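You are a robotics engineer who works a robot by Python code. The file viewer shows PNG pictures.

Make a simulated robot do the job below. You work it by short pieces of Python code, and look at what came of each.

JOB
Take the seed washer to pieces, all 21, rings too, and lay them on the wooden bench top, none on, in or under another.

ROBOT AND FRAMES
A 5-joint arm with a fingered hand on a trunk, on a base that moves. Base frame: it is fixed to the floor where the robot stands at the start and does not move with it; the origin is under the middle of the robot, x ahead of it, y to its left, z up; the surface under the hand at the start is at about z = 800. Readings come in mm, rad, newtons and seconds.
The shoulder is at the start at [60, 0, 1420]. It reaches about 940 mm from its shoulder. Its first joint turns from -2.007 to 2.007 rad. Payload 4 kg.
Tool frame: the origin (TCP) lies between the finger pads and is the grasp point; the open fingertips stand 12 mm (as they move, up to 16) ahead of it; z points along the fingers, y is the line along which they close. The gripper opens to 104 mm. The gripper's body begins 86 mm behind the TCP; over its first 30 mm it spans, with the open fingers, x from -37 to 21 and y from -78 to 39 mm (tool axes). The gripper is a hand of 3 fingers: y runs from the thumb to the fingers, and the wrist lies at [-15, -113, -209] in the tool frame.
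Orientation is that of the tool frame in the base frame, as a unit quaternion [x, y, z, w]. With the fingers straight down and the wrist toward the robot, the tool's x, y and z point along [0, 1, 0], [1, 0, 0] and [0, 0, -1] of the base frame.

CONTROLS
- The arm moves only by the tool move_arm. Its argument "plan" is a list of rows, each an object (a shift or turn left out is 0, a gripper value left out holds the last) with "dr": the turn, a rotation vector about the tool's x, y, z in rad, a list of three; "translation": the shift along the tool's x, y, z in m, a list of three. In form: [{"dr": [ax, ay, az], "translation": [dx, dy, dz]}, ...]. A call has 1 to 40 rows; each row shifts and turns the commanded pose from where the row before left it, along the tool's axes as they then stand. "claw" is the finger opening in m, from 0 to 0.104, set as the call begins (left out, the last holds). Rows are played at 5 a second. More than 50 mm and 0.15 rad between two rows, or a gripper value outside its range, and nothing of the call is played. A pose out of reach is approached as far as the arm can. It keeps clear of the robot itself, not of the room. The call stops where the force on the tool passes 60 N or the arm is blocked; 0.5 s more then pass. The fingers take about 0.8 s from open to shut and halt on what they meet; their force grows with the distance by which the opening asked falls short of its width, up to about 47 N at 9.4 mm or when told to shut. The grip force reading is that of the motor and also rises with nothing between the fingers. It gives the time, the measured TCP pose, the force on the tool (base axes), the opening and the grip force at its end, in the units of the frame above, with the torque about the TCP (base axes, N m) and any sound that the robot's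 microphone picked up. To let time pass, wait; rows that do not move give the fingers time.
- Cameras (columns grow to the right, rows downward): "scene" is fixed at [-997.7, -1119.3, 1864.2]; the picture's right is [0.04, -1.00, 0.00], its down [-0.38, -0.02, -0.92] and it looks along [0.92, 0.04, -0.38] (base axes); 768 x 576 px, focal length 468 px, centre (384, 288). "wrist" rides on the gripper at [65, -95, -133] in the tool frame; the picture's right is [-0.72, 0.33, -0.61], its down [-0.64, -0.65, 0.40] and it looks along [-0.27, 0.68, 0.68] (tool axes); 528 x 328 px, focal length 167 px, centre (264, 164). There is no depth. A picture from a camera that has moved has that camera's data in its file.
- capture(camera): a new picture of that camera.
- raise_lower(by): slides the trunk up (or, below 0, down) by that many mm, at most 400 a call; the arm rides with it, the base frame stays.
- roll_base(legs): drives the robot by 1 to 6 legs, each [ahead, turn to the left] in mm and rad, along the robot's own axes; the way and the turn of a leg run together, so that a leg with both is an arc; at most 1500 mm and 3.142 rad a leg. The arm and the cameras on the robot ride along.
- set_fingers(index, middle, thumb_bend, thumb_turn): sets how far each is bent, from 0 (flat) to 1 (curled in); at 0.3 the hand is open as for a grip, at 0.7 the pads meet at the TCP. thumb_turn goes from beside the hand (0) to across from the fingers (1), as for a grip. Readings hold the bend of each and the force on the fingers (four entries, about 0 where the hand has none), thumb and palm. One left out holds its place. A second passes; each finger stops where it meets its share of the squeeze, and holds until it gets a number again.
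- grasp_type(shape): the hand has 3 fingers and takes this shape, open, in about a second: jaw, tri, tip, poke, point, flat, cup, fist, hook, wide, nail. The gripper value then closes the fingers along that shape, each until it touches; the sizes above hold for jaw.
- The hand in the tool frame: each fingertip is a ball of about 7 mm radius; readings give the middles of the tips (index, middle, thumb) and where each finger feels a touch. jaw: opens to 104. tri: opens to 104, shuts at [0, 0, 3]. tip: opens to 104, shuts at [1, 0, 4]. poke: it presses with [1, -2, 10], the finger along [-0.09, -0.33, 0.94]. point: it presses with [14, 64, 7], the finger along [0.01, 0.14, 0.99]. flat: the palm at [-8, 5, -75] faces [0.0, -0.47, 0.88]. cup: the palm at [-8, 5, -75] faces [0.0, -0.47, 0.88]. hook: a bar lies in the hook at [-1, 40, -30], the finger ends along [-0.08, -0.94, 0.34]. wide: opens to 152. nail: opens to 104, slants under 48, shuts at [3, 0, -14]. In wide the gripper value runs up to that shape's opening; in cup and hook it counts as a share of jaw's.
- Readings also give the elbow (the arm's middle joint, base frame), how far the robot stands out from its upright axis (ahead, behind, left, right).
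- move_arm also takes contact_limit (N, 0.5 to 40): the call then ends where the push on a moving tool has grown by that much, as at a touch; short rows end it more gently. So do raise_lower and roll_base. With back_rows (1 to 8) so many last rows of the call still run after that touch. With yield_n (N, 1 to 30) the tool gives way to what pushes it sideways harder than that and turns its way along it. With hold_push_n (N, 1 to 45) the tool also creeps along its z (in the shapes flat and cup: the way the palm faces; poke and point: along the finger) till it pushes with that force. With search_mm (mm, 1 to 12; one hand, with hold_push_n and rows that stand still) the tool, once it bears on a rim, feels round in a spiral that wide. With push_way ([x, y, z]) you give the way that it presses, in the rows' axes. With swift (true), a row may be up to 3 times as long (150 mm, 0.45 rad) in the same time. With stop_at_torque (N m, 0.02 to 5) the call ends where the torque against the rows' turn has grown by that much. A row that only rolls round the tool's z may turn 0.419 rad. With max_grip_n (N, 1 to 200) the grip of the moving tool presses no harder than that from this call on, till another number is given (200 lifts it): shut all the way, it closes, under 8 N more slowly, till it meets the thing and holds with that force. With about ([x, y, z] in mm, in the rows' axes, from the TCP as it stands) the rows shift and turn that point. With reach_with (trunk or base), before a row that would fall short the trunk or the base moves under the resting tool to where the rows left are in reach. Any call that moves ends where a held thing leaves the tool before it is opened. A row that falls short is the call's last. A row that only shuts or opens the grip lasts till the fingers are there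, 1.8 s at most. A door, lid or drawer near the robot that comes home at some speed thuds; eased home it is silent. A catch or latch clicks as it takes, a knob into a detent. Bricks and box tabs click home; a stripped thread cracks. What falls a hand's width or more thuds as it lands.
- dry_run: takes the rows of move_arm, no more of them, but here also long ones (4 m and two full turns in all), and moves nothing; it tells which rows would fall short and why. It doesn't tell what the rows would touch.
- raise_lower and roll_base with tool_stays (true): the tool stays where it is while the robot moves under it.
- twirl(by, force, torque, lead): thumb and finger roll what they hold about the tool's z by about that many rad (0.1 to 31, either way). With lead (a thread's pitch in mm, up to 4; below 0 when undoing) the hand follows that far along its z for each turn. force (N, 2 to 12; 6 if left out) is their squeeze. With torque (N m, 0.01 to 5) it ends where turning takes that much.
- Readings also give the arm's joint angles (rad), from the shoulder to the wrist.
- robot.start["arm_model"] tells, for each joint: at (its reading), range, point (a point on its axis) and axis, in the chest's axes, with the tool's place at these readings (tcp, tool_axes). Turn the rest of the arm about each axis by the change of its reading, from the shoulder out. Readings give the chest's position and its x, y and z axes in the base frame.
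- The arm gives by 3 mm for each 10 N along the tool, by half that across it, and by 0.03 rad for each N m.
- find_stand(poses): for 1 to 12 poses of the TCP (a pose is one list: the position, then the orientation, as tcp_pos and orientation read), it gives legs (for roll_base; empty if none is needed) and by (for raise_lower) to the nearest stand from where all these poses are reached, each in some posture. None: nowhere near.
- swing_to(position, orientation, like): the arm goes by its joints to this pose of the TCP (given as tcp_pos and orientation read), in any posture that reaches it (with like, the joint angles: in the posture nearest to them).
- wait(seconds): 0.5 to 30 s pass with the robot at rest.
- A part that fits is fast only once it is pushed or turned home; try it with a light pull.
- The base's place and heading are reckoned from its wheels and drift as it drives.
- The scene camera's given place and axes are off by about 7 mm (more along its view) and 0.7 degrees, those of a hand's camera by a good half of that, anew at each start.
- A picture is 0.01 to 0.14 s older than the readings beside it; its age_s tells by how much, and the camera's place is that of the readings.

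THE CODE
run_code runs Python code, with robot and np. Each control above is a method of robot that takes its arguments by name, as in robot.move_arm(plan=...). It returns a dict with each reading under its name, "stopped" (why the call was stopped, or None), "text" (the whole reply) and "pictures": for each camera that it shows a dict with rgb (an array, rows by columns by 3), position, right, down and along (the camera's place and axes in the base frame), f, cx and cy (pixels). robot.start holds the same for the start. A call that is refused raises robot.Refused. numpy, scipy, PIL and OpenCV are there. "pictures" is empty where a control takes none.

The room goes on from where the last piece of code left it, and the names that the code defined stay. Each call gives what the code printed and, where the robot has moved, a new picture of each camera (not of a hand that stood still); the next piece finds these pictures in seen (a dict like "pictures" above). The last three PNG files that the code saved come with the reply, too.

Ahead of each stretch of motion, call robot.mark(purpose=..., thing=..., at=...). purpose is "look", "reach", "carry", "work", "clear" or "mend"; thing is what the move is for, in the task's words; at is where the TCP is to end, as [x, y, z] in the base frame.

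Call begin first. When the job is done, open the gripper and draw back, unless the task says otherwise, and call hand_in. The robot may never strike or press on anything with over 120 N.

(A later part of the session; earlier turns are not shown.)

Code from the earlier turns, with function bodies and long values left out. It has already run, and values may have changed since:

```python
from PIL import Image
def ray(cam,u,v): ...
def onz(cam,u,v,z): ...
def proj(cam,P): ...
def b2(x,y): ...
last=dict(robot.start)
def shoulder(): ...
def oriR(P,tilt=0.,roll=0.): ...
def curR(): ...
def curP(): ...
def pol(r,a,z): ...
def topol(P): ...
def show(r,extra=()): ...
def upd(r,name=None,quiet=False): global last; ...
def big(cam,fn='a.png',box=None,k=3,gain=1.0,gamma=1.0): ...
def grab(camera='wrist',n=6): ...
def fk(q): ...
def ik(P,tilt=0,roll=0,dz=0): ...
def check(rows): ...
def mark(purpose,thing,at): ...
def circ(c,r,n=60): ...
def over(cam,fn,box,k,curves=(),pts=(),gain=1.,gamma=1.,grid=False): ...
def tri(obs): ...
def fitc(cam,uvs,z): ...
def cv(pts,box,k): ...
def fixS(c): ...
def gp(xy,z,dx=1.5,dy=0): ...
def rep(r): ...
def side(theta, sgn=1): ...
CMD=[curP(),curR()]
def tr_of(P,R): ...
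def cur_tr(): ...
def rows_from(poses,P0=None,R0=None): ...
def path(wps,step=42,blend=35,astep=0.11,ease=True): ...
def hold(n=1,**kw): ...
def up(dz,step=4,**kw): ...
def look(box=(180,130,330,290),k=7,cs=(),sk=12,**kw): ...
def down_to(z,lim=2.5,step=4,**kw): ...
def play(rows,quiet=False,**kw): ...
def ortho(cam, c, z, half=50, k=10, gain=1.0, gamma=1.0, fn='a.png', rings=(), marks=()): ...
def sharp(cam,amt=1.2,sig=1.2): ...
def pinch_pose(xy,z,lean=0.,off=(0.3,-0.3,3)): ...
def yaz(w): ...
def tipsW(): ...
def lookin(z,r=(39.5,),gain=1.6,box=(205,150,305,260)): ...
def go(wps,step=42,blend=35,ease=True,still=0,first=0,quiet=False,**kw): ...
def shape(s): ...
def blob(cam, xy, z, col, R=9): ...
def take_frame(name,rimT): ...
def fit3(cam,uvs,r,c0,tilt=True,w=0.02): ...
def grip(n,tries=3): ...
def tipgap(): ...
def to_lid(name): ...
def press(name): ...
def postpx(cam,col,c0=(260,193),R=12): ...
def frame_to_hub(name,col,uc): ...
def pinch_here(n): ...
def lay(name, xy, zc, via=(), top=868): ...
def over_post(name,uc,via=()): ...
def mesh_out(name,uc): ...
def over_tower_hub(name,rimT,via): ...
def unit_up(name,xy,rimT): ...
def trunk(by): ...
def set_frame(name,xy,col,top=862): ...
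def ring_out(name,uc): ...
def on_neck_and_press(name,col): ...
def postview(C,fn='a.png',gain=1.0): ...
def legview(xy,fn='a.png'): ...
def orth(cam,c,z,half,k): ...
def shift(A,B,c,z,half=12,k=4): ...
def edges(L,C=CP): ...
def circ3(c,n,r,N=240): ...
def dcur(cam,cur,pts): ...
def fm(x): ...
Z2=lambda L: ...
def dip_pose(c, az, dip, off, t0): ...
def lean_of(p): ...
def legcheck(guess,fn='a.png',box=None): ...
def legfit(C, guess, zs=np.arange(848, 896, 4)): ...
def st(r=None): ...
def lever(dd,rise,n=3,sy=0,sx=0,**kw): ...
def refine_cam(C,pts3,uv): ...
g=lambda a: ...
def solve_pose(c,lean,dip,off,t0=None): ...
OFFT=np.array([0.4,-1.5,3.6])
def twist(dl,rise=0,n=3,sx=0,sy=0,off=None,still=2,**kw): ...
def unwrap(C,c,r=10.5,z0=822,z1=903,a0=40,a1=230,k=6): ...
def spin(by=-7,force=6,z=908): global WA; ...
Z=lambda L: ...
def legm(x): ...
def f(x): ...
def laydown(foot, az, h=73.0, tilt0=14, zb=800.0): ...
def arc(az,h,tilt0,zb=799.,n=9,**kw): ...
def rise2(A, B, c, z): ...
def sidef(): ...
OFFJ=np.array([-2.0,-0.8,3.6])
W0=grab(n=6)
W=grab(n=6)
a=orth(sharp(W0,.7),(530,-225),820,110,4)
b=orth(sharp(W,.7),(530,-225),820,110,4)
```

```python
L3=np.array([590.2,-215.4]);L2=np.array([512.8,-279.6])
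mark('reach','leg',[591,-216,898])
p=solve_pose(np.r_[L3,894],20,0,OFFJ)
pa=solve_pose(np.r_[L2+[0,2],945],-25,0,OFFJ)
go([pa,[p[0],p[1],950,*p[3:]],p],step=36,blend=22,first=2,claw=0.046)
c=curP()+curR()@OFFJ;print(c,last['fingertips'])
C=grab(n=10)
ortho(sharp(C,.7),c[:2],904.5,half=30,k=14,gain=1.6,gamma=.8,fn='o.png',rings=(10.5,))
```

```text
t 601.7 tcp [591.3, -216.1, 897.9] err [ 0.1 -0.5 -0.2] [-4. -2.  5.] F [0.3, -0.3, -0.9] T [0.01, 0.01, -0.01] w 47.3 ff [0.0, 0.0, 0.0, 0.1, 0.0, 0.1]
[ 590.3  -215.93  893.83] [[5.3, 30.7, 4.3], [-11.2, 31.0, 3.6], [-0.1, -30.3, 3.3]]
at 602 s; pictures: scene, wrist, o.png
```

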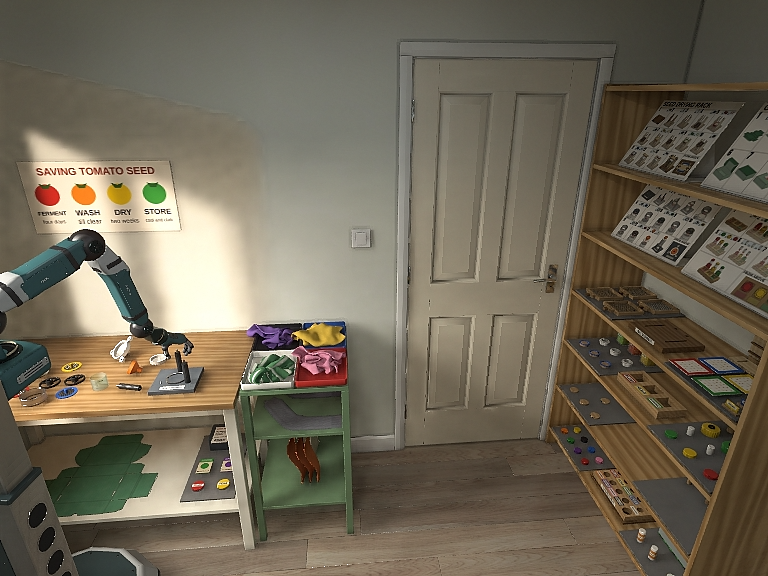

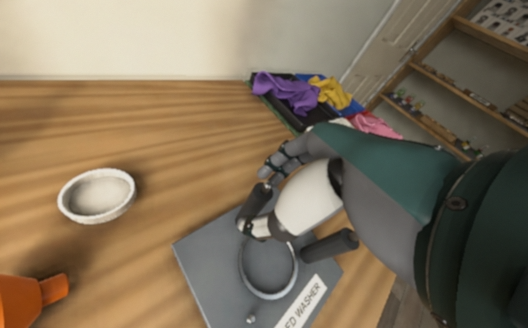

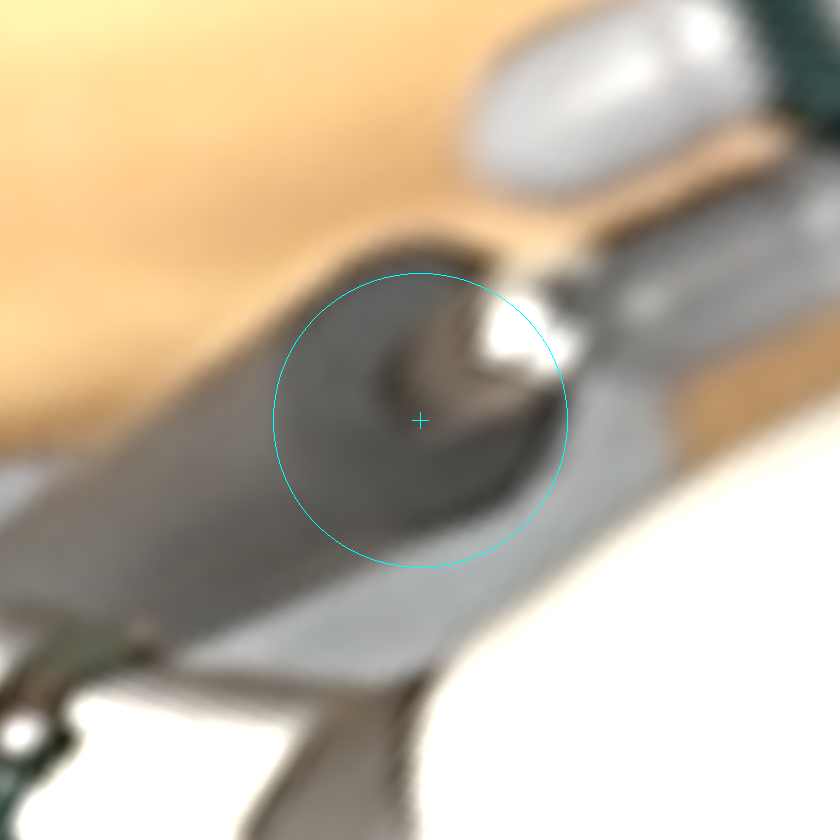

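```python
mark('work','leg',[593,-216,898])
twist(0,n=1,sx=1.9,sy=1.6,off=OFFJ,claw=0,max_grip_n=40,still=2)
for k in range(4):
    ff=last['finger forces']
    if min(ff[0]+ff[1],ff[4])>28: break
    hold(2,quiet=True)
st();print(sidef());W0=grab(n=6)
twist(-38,rise=0,n=10,off=OFFJ,still=1);print(sidef())
if last['ft_torque'][2]<-0.09:
    fx,fy,fz=sidef();twist(-14,rise=float(np.clip(0.3*fz,-1.5,1.5)),sx=float(np.clip(0.2*fx,-1,1)),n=4,off=OFFJ,still=1);print(sidef())
W=grab(n=6)
a=orth(sharp(W0,.7),(530,-225),820,110,4);b=orth(sharp(W,.7),(530,-225),820,110,4)
Image.fromarray(np.hstack([g(a),g(b)])).save('o.png')
```

```text
!! mean force: [0.0, -0.23, -0.17]
lean 20.0 az -49.5
  t 602.7 tcp [594.5, -215.8, 897.8] F [0.0, -0.23, -0.17] T [-0.01, 0.02, -0.02] bend [0.6, 0.61, 0.6, 1.0] ff [0.0, 0.0, 0.0, 0.0, 0.0, 0.0] 
   tips [[5.5, 20.9, 4.8], [-10.8, 20.8, 3.5], [0.7, -20.7, 2.5]] touch None None
  !! mean force: [-0.19, 1.12, 0.44]
  !! touch: [[3.3, 10.2, 1.8], [-8.7, 11.1, 3.7], [0.5, -8.8, 1.7]]
  t 603.6 tcp [593.3, -214.0, 895.6] F [-0.19, 1.12, 0.44] T [-0.06, -0.06, 0.05] bend [0.68, 0.64, 0.65, 1.0] ff [17.6, 13.7, 0.0, 0.0, 31.5, 0.0] 
   tips [[5.9, 11.9, 3.4], [-10.0, 15.0, 2.8], [1.3, -12.7, 2.3]] touch [[3.3, 10.2, 1.8], [-8.7, 11.1, 3.7], [0.5, -8.8, 1.7]] None
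(np.float64(0.5830696329787473), np.float64(-0.9749511798536525), np.float64(0.44))
  !! touch: [-, [-9.1, 3.2, 1.2], -]
  !! stopped in row 11: the held thing left the tool; the commanded pose is now the measured one
lean -18.0 az -3.6
  t 606.2 tcp [598.7, -212.4, 897.8] F [4.4, 1.1, -1.2] T [0.04, 0.03, 0.07] bend [0.7, 0.71, 0.73, 1.0] ff [0.0, 9.3, 0.0, 0.0, 0.0, 0.0] 
   tips [[5.9, 9.9, 3.1], [-9.9, 5.5, 1.9], [0.8, 5.1, -2.7]] touch [None, [-9.1, 3.2, 1.2], None] None
(np.float64(1.374010769753694), np.float64(4.322278843920284), np.float64(-1.2))
at 606 s; pictures: scene, wrist, o.png
```

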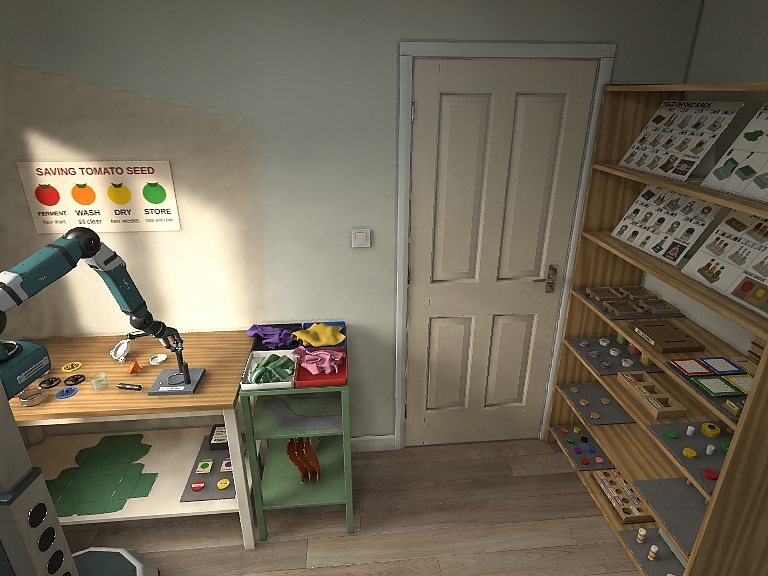

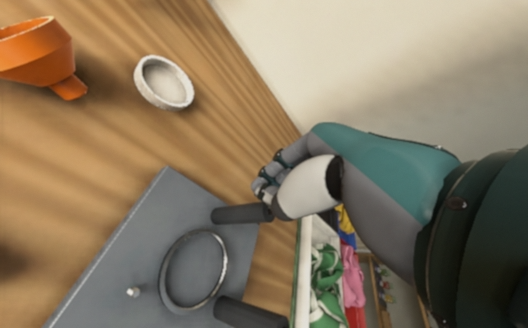

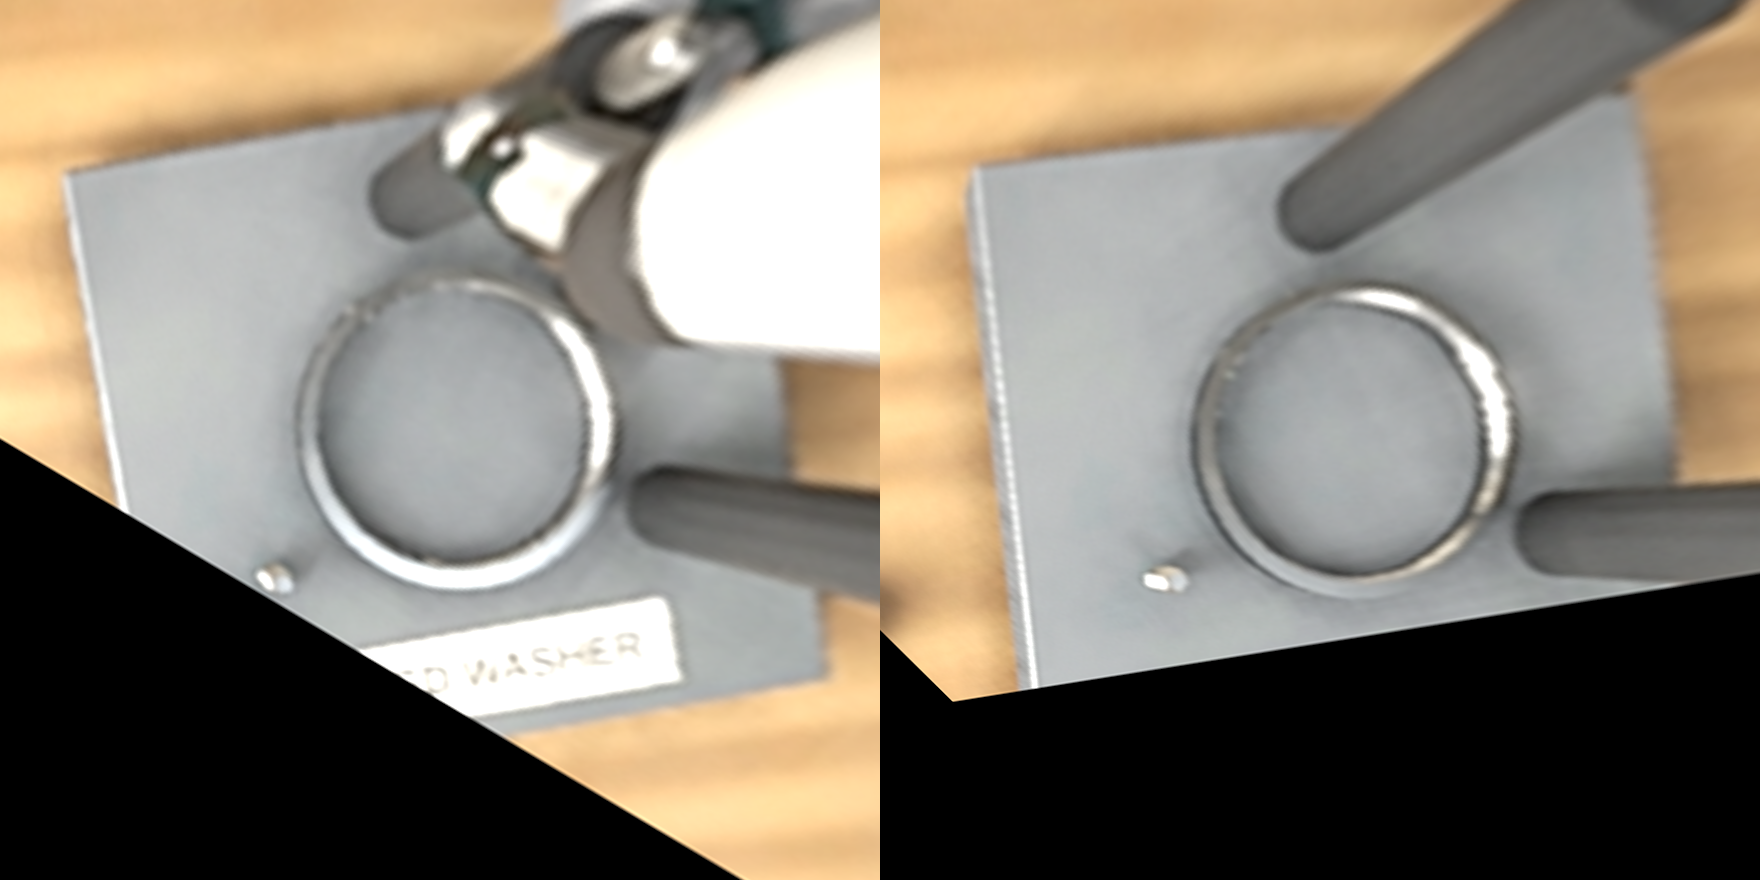

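```python
mark('mend','leg',[588,-224,898])
twist(0,n=1,sx=4,off=OFFJ,claw=0.050,still=3)
L3=np.array([586.8,-223.8]);p=solve_pose(np.r_[L3,894],13,0,OFFJ)
go([p],step=24)
c=curP()+curR()@OFFJ;print(c,last['fingertips'])
C=grab(n=10)
ortho(sharp(C,.7),c[:2],904.5,half=30,k=14,gain=1.6,gamma=.8,fn='o.png',rings=(10.5,))
```

```text
!! mean force: [0.16, 0.09, -0.1]
lean -14.1 az -3.3
  t 607.3 tcp [596.6, -208.5, 898.8] F [0.16, 0.09, -0.1] T [-0.01, 0.01, -0.01] bend [0.51, 0.51, 0.51, 1.0] ff [0.0, 0.1, 0.0, 0.1, 0.0, 0.0] 
   tips [[6.1, 31.6, 4.4], [-11.0, 32.1, 3.9], [-0.5, -33.1, 2.3]] touch None None
t 610.0 tcp [585.5, -223.6, 897.7] err [-2.7 -0.1 -0.3] [ 3.  0. -4.] F [0.2, -0.6, -0.1] T [-0.02, -0.02, 0.0] w 48.5 ff [0.0, 0.0, 0.0, 0.0, 0.0, 0.0]
[ 584.14 -223.89  893.74] [[6.1, 31.6, 4.4], [-11.0, 32.1, 3.9], [-0.5, -33.1, 2.3]]
at 610 s; pictures: scene, wrist, o.png
```

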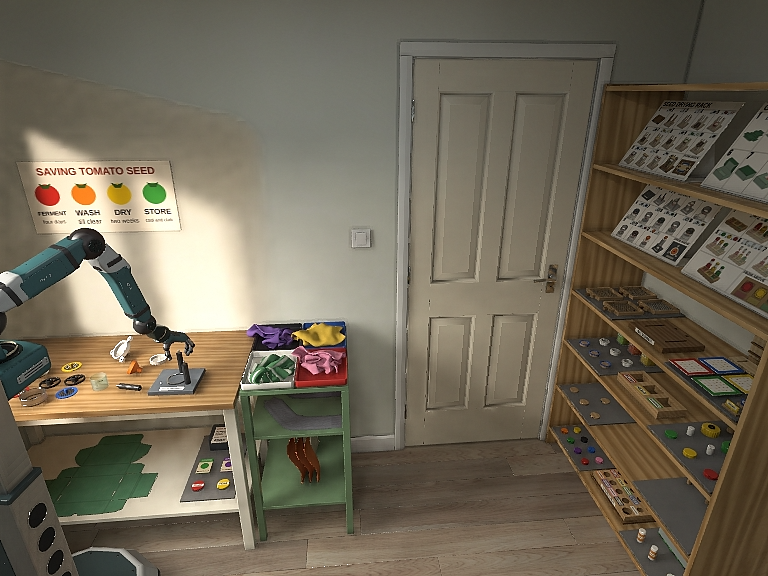

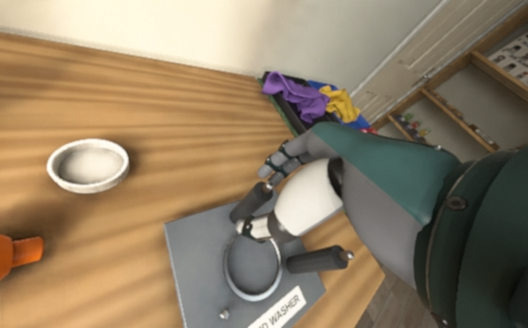

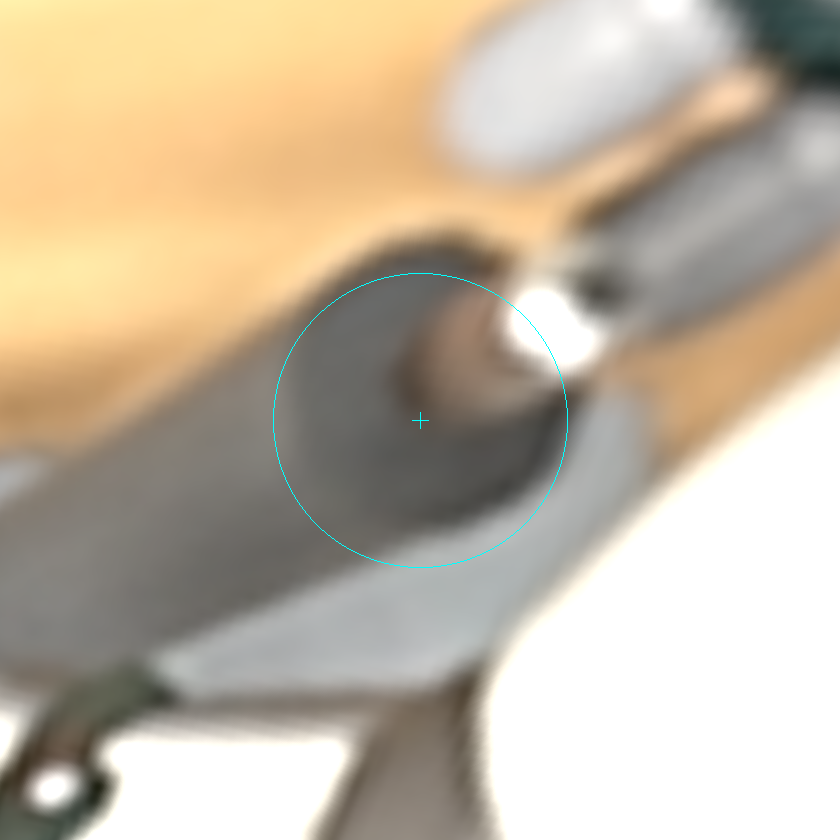

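```python
mark('work','leg',[588,-224,898])
twist(0,n=1,sx=0.3,sy=2.3,off=OFFJ,claw=0,max_grip_n=36,still=2)
for k in range(4):
    ff=last['finger forces']
    if min(ff[0]+ff[1],ff[4])>26: break
    hold(2,quiet=True)
st();print(sidef());W0=grab(n=6)
for k in range(4):
    fx,fy,fz=sidef()
    twist(-10,rise=float(np.clip(0.25*(fz-2),-1.2,1.2)),sx=float(np.clip(0.2*fx-0.8,-2,1)),sy=float(np.clip(0.15*fy,-1,1)),n=3,off=OFFJ,still=1);print(sidef())
    tx=last['fingertips'][2][0]
    if last['stopped'] or tx>6.5 or tx<-2 or (k>=1 and last['ft_torque'][2]>-0.07): break
```

```text
!! mean force: [0.0, 0.11, 0.11]
lean 13.0 az -42.3
  t 611.0 tcp [587.1, -225.0, 897.7] F [0.0, 0.11, 0.11] T [-0.02, 0.01, 0.0] bend [0.61, 0.61, 0.6, 1.0] ff [0.0, 0.0, 0.0, 0.0, 0.0, 0.0] 
   tips [[5.3, 19.7, 4.1], [-11.1, 17.9, 4.4], [0.3, -20.7, 3.2]] touch None None
  !! mean force: [0.78, -0.33, 0.35]
  !! touch: [[6.3, 9.2, 3.6], [-8.8, 10.4, 4.9], [0.4, -8.9, 3.5]]
  !! mean force: [2.14, 2.43, -0.01]
  !! touch: [[4.2, 9.7, 2.8], [-9.6, 9.4, 6.4], [-0.3, -9.3, 3.3]]
  t 612.7 tcp [587.3, -223.9, 898.8] F [2.14, 2.43, -0.01] T [-0.04, -0.09, 0.14] bend [0.66, 0.65, 0.65, 1.0] ff [24.9, 13.6, 0.0, 0.1, 33.8, 0.0] 
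   tips [[6.3, 12.4, 3.8], [-11.9, 14.4, 4.3], [-0.8, -14.0, 1.9]] touch [[4.2, 9.7, 2.8], [-9.6, 9.4, 6.4], [-0.3, -9.3, 3.3]] None
(np.float64(3.2375733494485335), np.float64(-0.051174280069249435), np.float64(-0.01))
  !! touch: [[3.7, 10.1, 3.9], [-8.0, 8.2, 8.0], [2.8, -8.4, 2.4]]
lean 3.0 az -28.8
  t 614.0 tcp [587.8, -225.4, 897.1] F [-1.0, -3.2, 2.6] T [-0.02, -0.13, -0.08] bend [0.65, 0.66, 0.65, 1.0] ff [27.9, 18.9, 0.1, 0.1, 35.3, 0.1] 
   tips [[4.8, 14.0, 4.1], [-11.4, 12.3, 3.7], [3.2, -13.0, 2.6]] touch [[3.7, 10.1, 3.9], [-8.0, 8.2, 8.0], [2.8, -8.4, 2.4]] None
(np.float64(-3.2863500659704754), np.float64(0.6632520214035187), np.float64(2.6))
  !! touch: [[4.8, 10.7, 3.9], [-7.9, 8.7, 4.8], [4.9, -7.9, 1.8]]
lean -7.0 az -14.5
  t 614.9 tcp [587.0, -225.6, 896.6] F [-1.0, -4.0, 1.0] T [0.12, -0.09, -0.21] bend [0.65, 0.67, 0.65, 0.99] ff [24.8, 21.3, 0.1, 0.0, 34.7, 0.1] 
   tips [[6.7, 14.2, 4.0], [-11.4, 12.3, 3.7], [6.1, -12.3, 1.8]] touch [[4.8, 10.7, 3.9], [-7.9, 8.7, 4.8], [4.9, -7.9, 1.8]] None
(np.float64(-4.122948961187463), np.float64(0.03594250190546111), np.float64(1.0))
  !! touch: [[5.0, 9.8, 3.4], [-8.3, 10.3, 4.4], [3.7, -8.1, 2.1]]
lean -17.0 az -1.6
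  t 615.9 tcp [585.6, -223.6, 897.6] F [1.3, 1.8, 2.2] T [0.23, -0.08, -0.12] bend [0.66, 0.65, 0.65, 0.99] ff [21.5, 16.8, 0.0, 0.1, 36.0, 0.0] 
   tips [[5.4, 13.2, 3.6], [-10.1, 12.4, 4.0], [6.1, -12.3, 1.8]] touch [[5.0, 9.8, 3.4], [-8.3, 10.3, 4.4], [3.7, -8.1, 2.1]] None
(np.float64(1.835920766122079), np.float64(1.2487573585455736), np.float64(2.2))
  !! touch: [[3.9, 9.2, 5.8], [-8.8, 10.8, 4.0], [-2.5, -9.2, 1.4]]
lean -27.0 az 9.1
  t 617.2 tcp [586.0, -219.7, 897.5] F [1.2, 7.2, 2.6] T [0.2, -0.23, -0.03] bend [0.7, 0.63, 0.64, 1.0] ff [21.4, 15.8, 0.1, 0.0, 33.9, 0.0] 
   tips [[7.1, 10.5, 2.1], [-10.0, 14.9, 4.4], [-2.4, -14.7, 2.0]] touch [[3.9, 9.2, 5.8], [-8.8, 10.8, 4.0], [-2.5, -9.2, 1.4]] None
(np.float64(6.920144243599531), np.float64(2.3219826975617774), np.float64(2.6))
at 617 s; pictures: scene, wrist
```

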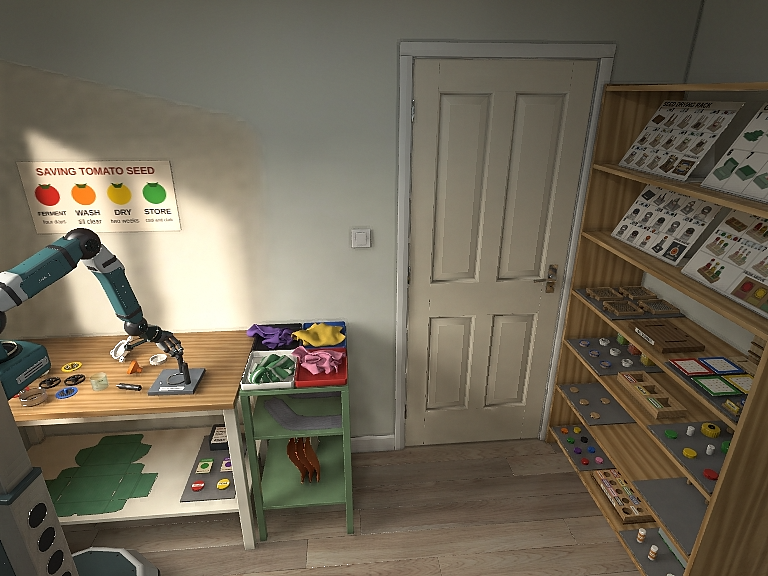

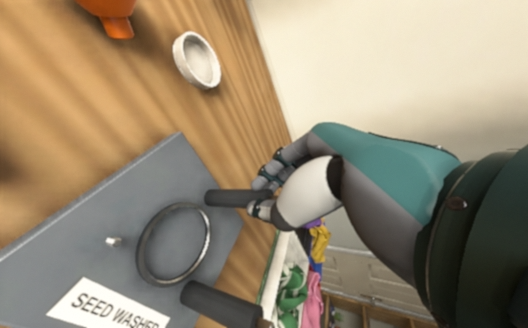

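```python
L3=np.array([586.9,-224.2])
mark('reach','leg',[588,-224,901])
go([solve_pose(np.r_[L3+[0,2],915],-20,0,OFFJ),solve_pose(np.r_[L3,940],0.01,0,OFFT,[0,0.])],step=24,blend=15,first=2,claw=0.046)
shape('tip')
p=solve_pose(np.r_[L3,896.5],0.01,0,OFFT,[0,0.])
go([p],step=16,claw=0.034,max_grip_n=8)
c=curP()+curR()@OFFT;print(c,last['fingertips'])
C=grab(n=10)
ortho(sharp(C,.7),c[:2],904.7,half=30,k=14,gain=1.6,gamma=.8,fn='o.png',rings=(10.5,))
```

```text
t 621.3 tcp [585.6, -224.8, 944.3] err [-2.5  0.4  0.7] [ 6. -3. -4.] F [-0.8, -0.8, 0.8] T [0.0, 0.0, -0.01] w 47.1 ff [0.0, 0.0, 0.1, 0.1, 0.0, 0.0]
t 623.5 tcp [585.6, -225.4, 901.3] err [-2.5 -0.2  1.2] [ 4.  1. -5.] F [0.2, 0.2, -0.6] T [0.01, 0.01, 0.01] w 38.0 ff [0.1, 0.0, 0.1, 0.0, 0.1, 0.0]
[ 584.41 -224.39  897.71] [[-0.3, 25.1, 4.7], [-8.9, -2.9, -46.6], [-0.3, -26.1, 1.9]]
at 624 s; pictures: scene, wrist, o.png
```

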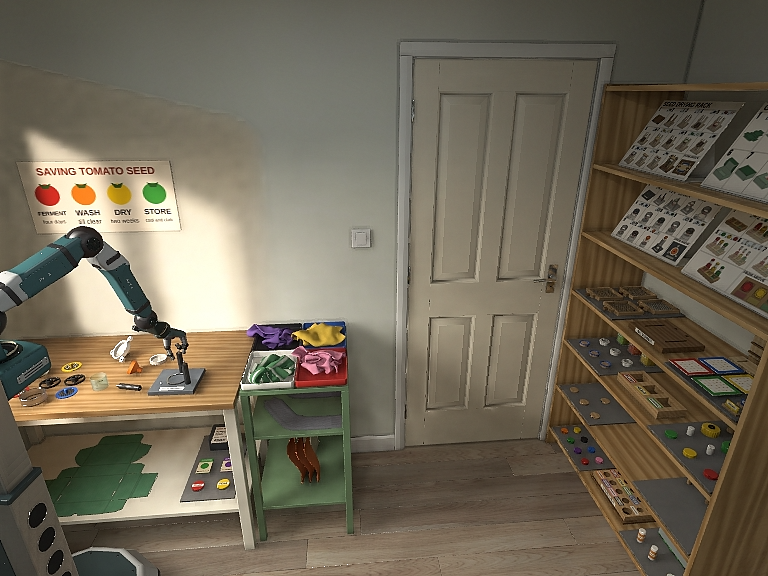

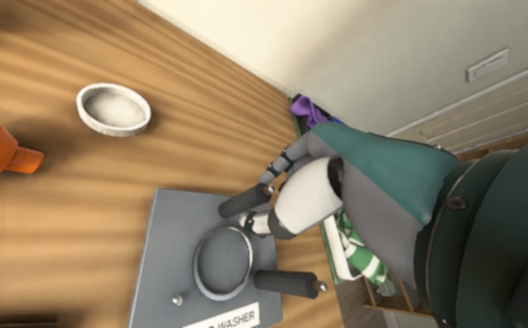

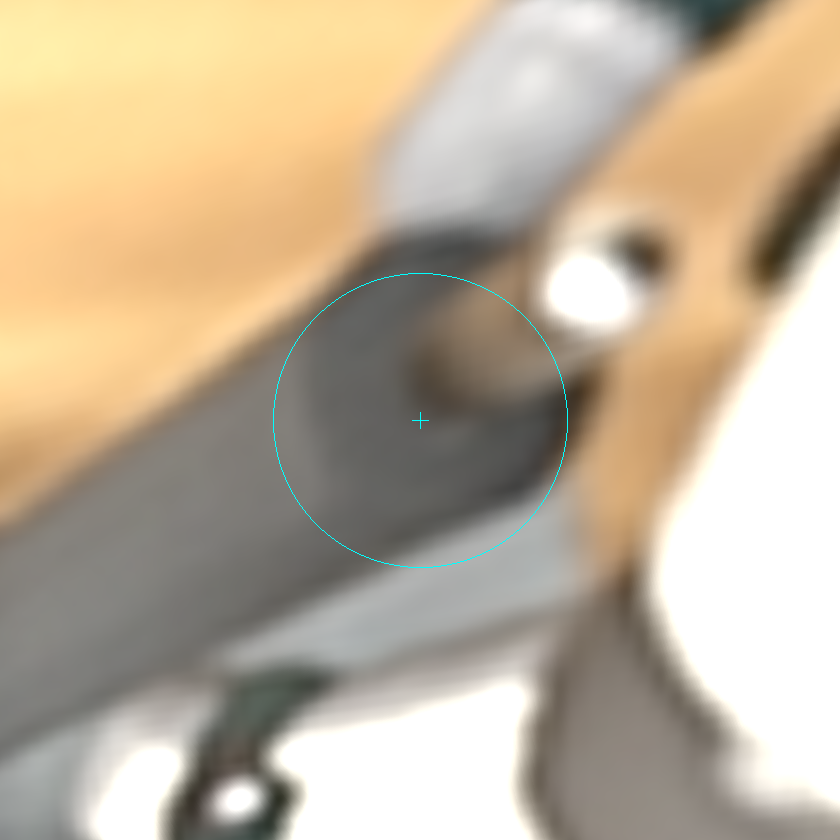

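```python
P=CMD[0].copy();go([[P[0]+2.8,P[1]-1.3,P[2]-0.5,0,0]],ease=False,claw=0.028)
mark('work','leg',[589,-226,901])
WA=grab(n=10);WR0=WA;REFP=(560,-200)
c=curP()+curR()@OFFT;print(c)
ortho(sharp(WA,.7),c[:2],905,half=30,k=14,gain=1.6,gamma=.8,fn='o.png',rings=(10.5,))
tot=0
d=spin(force=7,z=905.5)
if d is not None and 0.6<d<1.6: tot+=d;d=spin(force=6,z=906.5);tot+=d or 0
print(tot,rise2(WR0,WA,c[:2],906))
```

```text
t 624.2 tcp [588.4, -226.6, 899.0] err [-2.5 -0.1 -0.6] [ 4.  0. -6.] F [-0.7, -0.1, 0.3] T [0.0, -0.01, -0.02] w 29.9 ff [0.0, 0.0, 0.1, 0.1, 0.0, 0.0]
[ 587.21 -225.59  895.41]
fingers rolled: -6.946 | strokes: 12  []
  rise (1.01, array([ 0.75, -0.94], dtype=float32), array([ 0.26, -0.18,  1.  ]), 0.993)
fingers rolled: -6.929 | strokes: 12  []
  rise (1.45, array([ 0.72, -1.16], dtype=float32), array([-0.02, -0.07,  1.  ]), 0.996)
2.46 (2.7, array([ 1.61, -2.23], dtype=float32), array([ 0.23, -0.21,  0.99]), 0.994)
at 677 s; pictures: scene, wrist, o.png, o2.png
```

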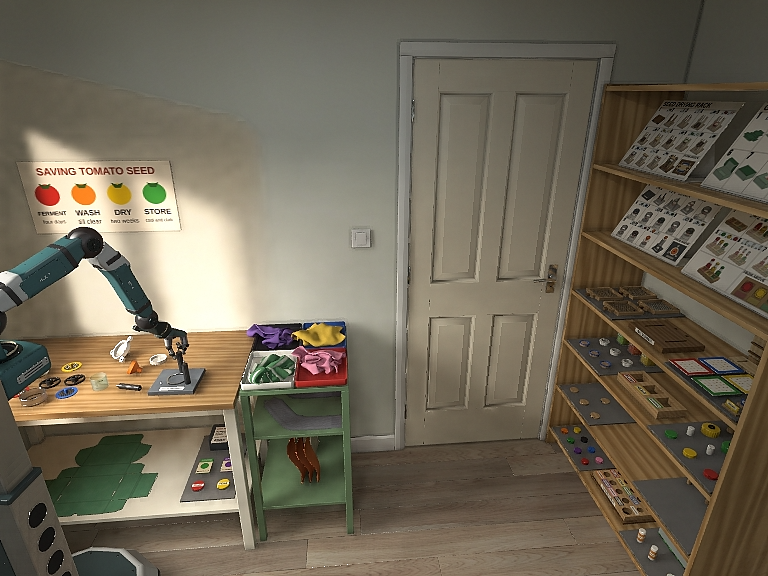

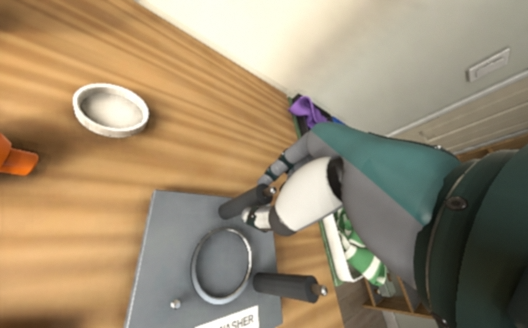

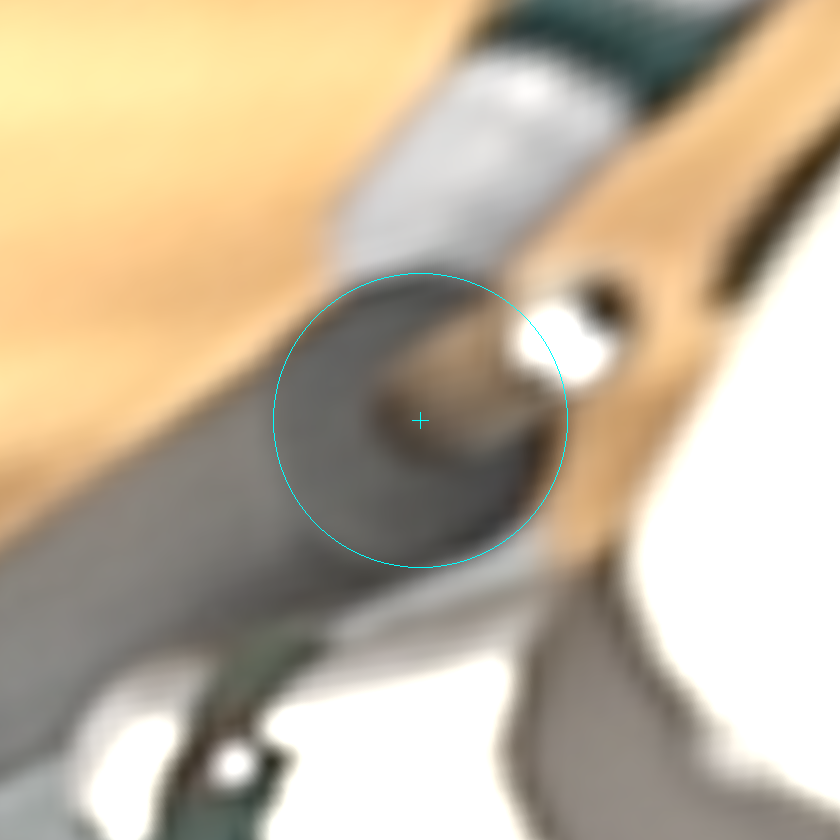

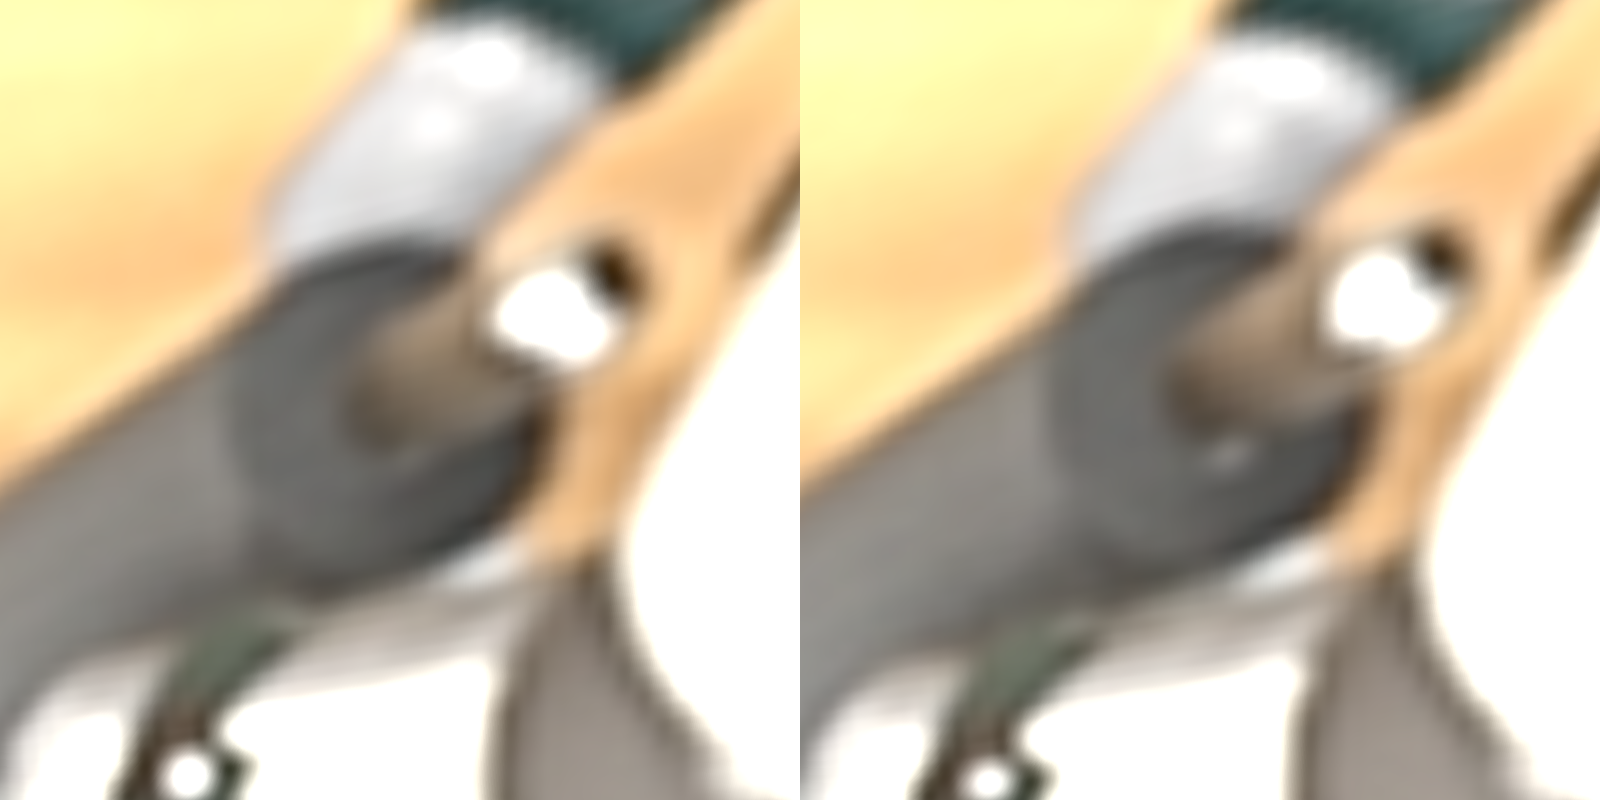

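```python
def pulltest():
    CMD[:]=[curP(),curR()]
    hold(1,claw=0,max_grip_n=7,quiet=True)
    for k in range(3):
        ff=last['finger forces']
        if min(ff[0],ff[4])>4.5: break
        hold(2,quiet=True)
    if min(ff[0],ff[4])<2 and last['gripper_width']<8: print('nothing held');return None
    z0=curP()[2];up(16,step=4,contact_limit=3);st()
    return curP()[2]-z0>10 and not last['stopped']
d=spin(by=-4.6,force=6,z=908);print(rise2(WR0,WA,c[:2],906) if d is not None else None)
if d is not None and d<1.6: print('free',pulltest())
```

```text
fingers rolled: -4.66 | strokes: 8  []
  rise (0.63, array([ 0.07, -0.65], dtype=float32), array([0.04, 0.01, 1.  ]), 0.996)
(3.9, array([ 1.87, -3.03], dtype=float32), array([ 0.02, -0.04,  0.99]), 0.995)
  !! mean force: [0.13, -0.01, 0.23]
  !! touch: [[0.8, 10.1, 4.0], -, [-1.7, -12.2, 3.1]]
t 698.3 tcp [588.1, -227.7, 916.2] err [-0.8 -0.9  1.2] [ 1. -0.  1.] F [0.0, 0.1, -0.6] T [0.01, -0.01, -0.01] w 15.9 ff [6.4, 0.1, 0.0, 0.0, 6.5, 0.0]
  !! touch: [[0.9, 10.3, 3.9], -, [-0.9, -12.2, 2.5]]
  t 698.3 tcp [588.1, -227.7, 916.2] F [0.0, 0.1, -0.6] T [0.01, -0.01, -0.01] bend [0.63, 1.0, 0.63, 1.0] ff [6.4, 0.1, 0.0, 0.0, 6.5, 0.0] 
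   tips [[0.5, 14.1, 4.3], [-8.5, -2.5, -58.8], [0.0, -18.1, 2.5]] touch [[0.9, 10.3, 3.9], None, [-0.9, -12.2, 2.5]] None
free True
at 698 s; pictures: scene, wrist, o2.png
```

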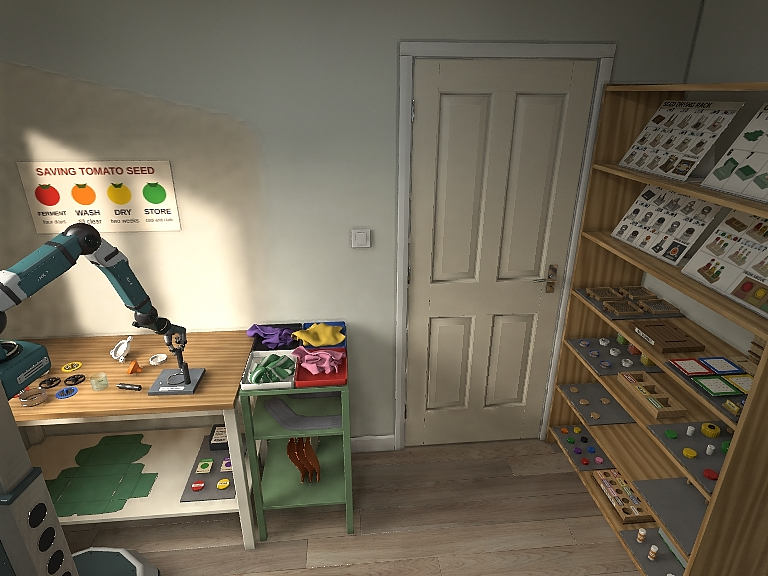

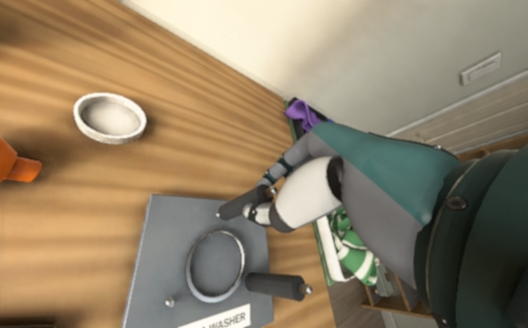

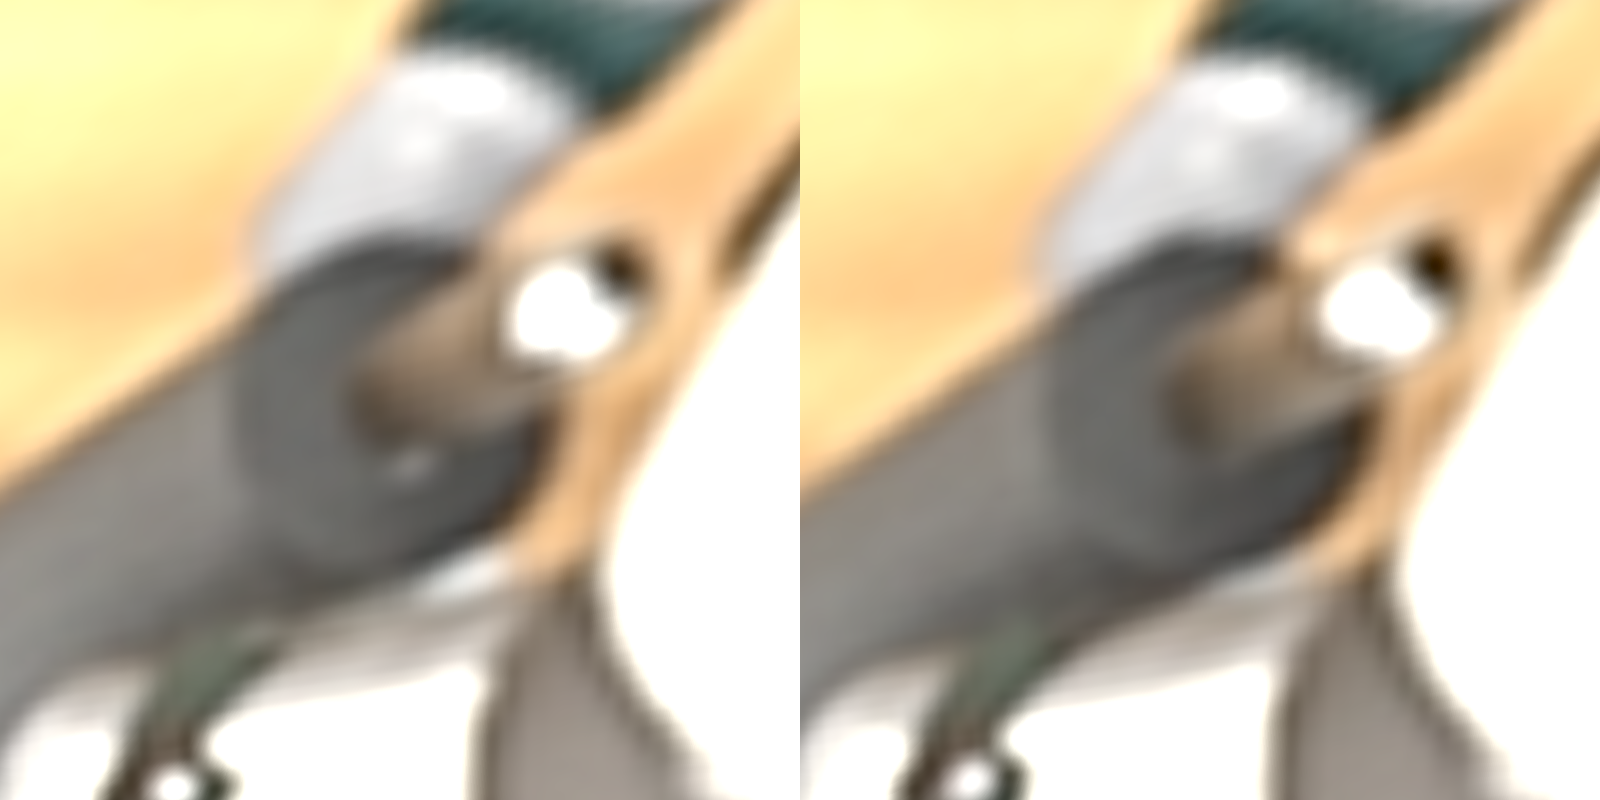

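```python
P=CMD[0].copy()
mark('carry','leg',[702,-196,813])
go([[P[0]+25,P[1]-8,P[2]+4,0,0],[673,-266,905,0,0],[674,-267,882,0,0]],step=24,blend=22)
down_to(868,lim=1.5,step=3);st()
if last['stopped']:
    arc(68,72,0,contact_limit=4);st()
W=grab(n=8);over(sharp(W,.7),'w.png',(190,150,320,260),8,gain=1.3,gamma=.8)
```

```text
t 700.3 tcp [672.7, -266.8, 882.8] err [-1.3  0.2  0.8] [-1.  2.  2.] F [0.0, 0.0, -0.1] T [0.0, 0.0, 0.01] w 15.9 ff [6.4, 0.0, 0.0, 0.1, 6.3, 0.0]
  !! touch: [[0.8, 10.5, 4.7], -, [-1.0, -12.5, 2.9]]
t 701.8 tcp [673.2, -267.9, 875.6] err [-0.1 -1.   0. ] [-2.  3.  2.] F [-0.6, 0.7, 0.5] T [-0.03, -0.01, 0.02] w 15.9 ff [6.6, 0.0, 0.0, 0.1, 6.6, 0.0]
  !! touch: [[1.7, 10.2, 3.7], -, [-1.0, -12.6, 3.1]]
  !! stopped in row 5: the force on the tool changed by as much as was asked; the commanded pose now lies on the row's line, as far along as the tool got
  t 701.8 tcp [673.2, -267.9, 875.6] F [-0.6, 0.7, 0.5] T [-0.03, -0.01, 0.02] bend [0.63, 1.0, 0.63, 1.0] ff [6.6, 0.0, 0.0, 0.1, 6.6, 0.0] 
   tips [[0.5, 14.1, 4.3], [-8.5, -2.5, -58.8], [0.0, -16.8, 3.3]] touch [[1.7, 10.2, 3.7], None, [-1.0, -12.6, 3.1]] None
foot [ 676. -256.  799.] end [ 704.9 -189.   813.4]
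t 706.9 tcp [704.5, -190.4, 812.8] err [-0.4 -1.4 -0.6] [-0.  0. -2.] F [0.0, -0.6, 1.9] T [-0.03, 0.01, 0.01] w 15.9 ff [6.4, 0.0, 0.0, 0.1, 6.5, 0.0]
  !! touch: [[-0.2, 10.3, 4.4], -, [0.3, -12.1, 3.8]]
  t 706.9 tcp [704.5, -190.4, 812.8] F [0.0, -0.6, 1.9] T [-0.03, 0.01, 0.01] bend [0.63, 1.0, 0.63, 1.0] ff [6.4, 0.0, 0.0, 0.1, 6.5, 0.0] 
   tips [[0.5, 14.1, 4.3], [-8.5, -2.5, -58.8], [0.0, -16.8, 3.3]] touch [[-0.2, 10.3, 4.4], None, [0.3, -12.1, 3.8]] None
at 707 s; pictures: scene, wrist, w.png
```

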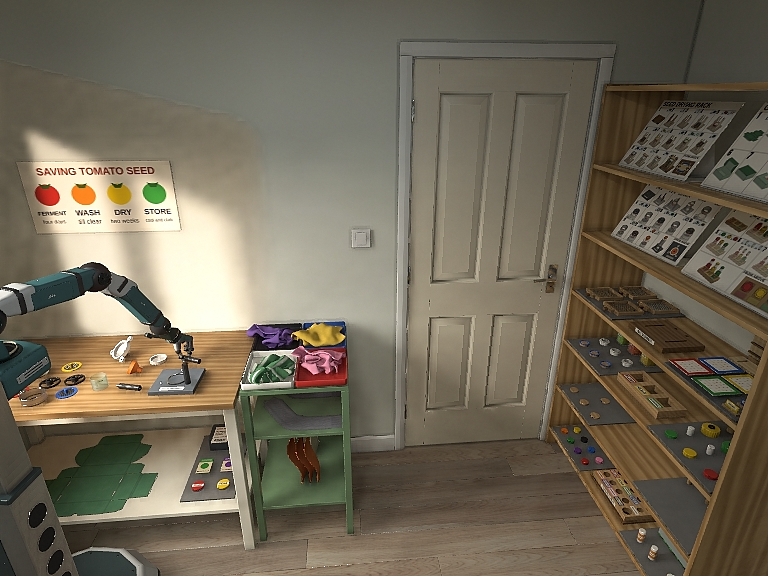

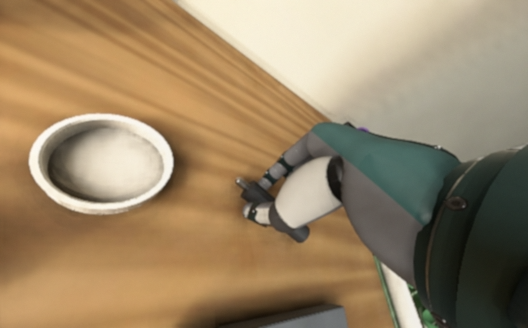

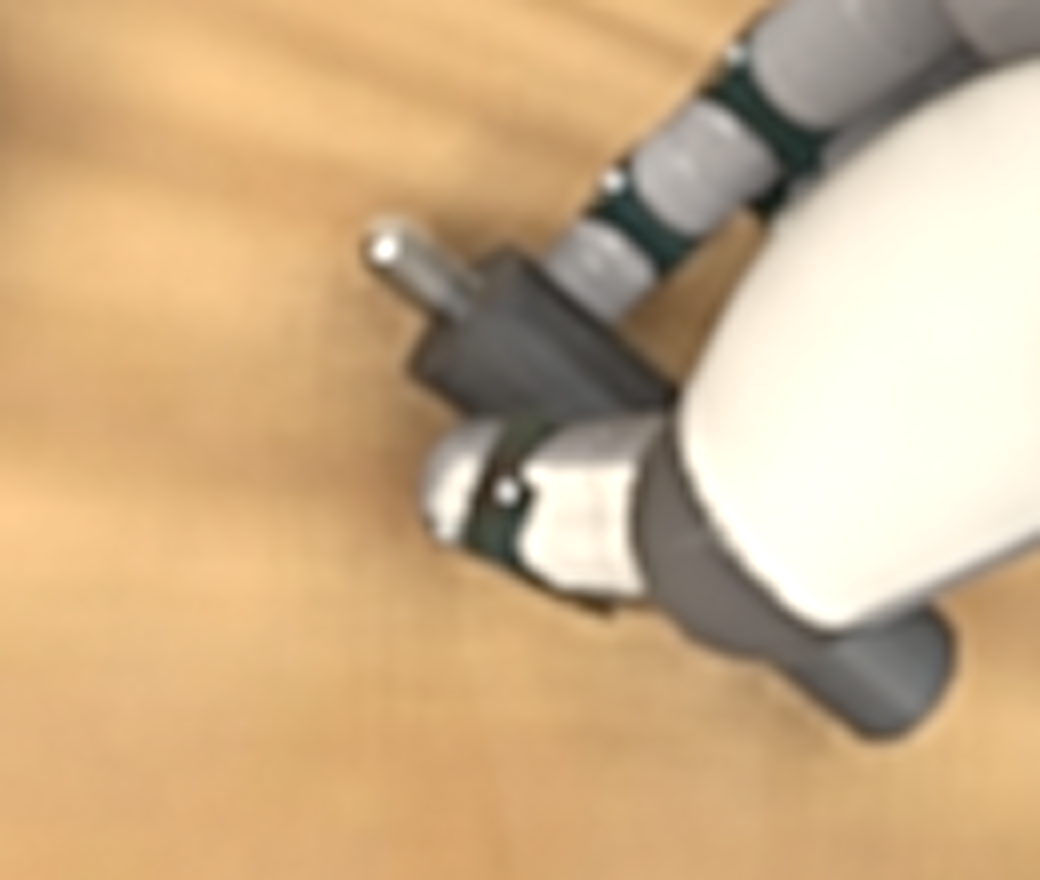

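```python
print(curP(), last['opening'] if 'opening' in last else last.keys())
print(CMD)
```

```text
[ 704.5 -190.4  812.8] dict_keys(['stopped', 'text', 'time_s', 'tcp_pos', 'orientation', 'contact_force', 'ft_torque', 'gripper_width', 'grip_force', 'shape', 'bend', 'finger forces', 'fingertips', 'touch', 'joint angles', 'elbow', "joints allow a turn about the tool's z of", 'trunk travel left (down, up)', 'robot x, y, heading', 'stands out', 'chest position', 'chest axes', 'pictures'])
[array([ 704.87, -189.  ,  813.45]), array([[ 0.3 ,  0.95,  0.  ],
       [ 0.95, -0.3 ,  0.  ],
       [ 0.  , -0.  , -1.  ]])]
at 707 s; pictures: none, as the robot has not moved
```

```python
P=CMD[0].copy()
mark('clear','back leg',[P[0],P[1],P[2]+24])
go([[P[0],P[1],P[2]+24,0,0]],step=12,first=3,claw=0.027,ease=False);st()
```

```text
t 710.0 tcp [704.9, -190.3, 836.3] err [ 0.  -1.3 -1.1] [ 0.  3. -2.] F [-0.3, -0.5, 0.3] T [0.02, -0.02, -0.01] w 27.1 ff [0.0, 0.0, 0.1, 0.0, 0.0, 0.1]
  t 710.0 tcp [704.9, -190.3, 836.3] F [-0.3, -0.5, 0.3] T [0.02, -0.02, -0.01] bend [0.59, 0.93, 0.6, 1.0] ff [0.0, 0.0, 0.1, 0.0, 0.0, 0.1] 
   tips [[0.2, 21.0, 3.0], [-9.3, -3.3, -48.2], [0.2, -22.0, 3.0]] touch None None
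at 710 s; pictures: scene, wrist
```

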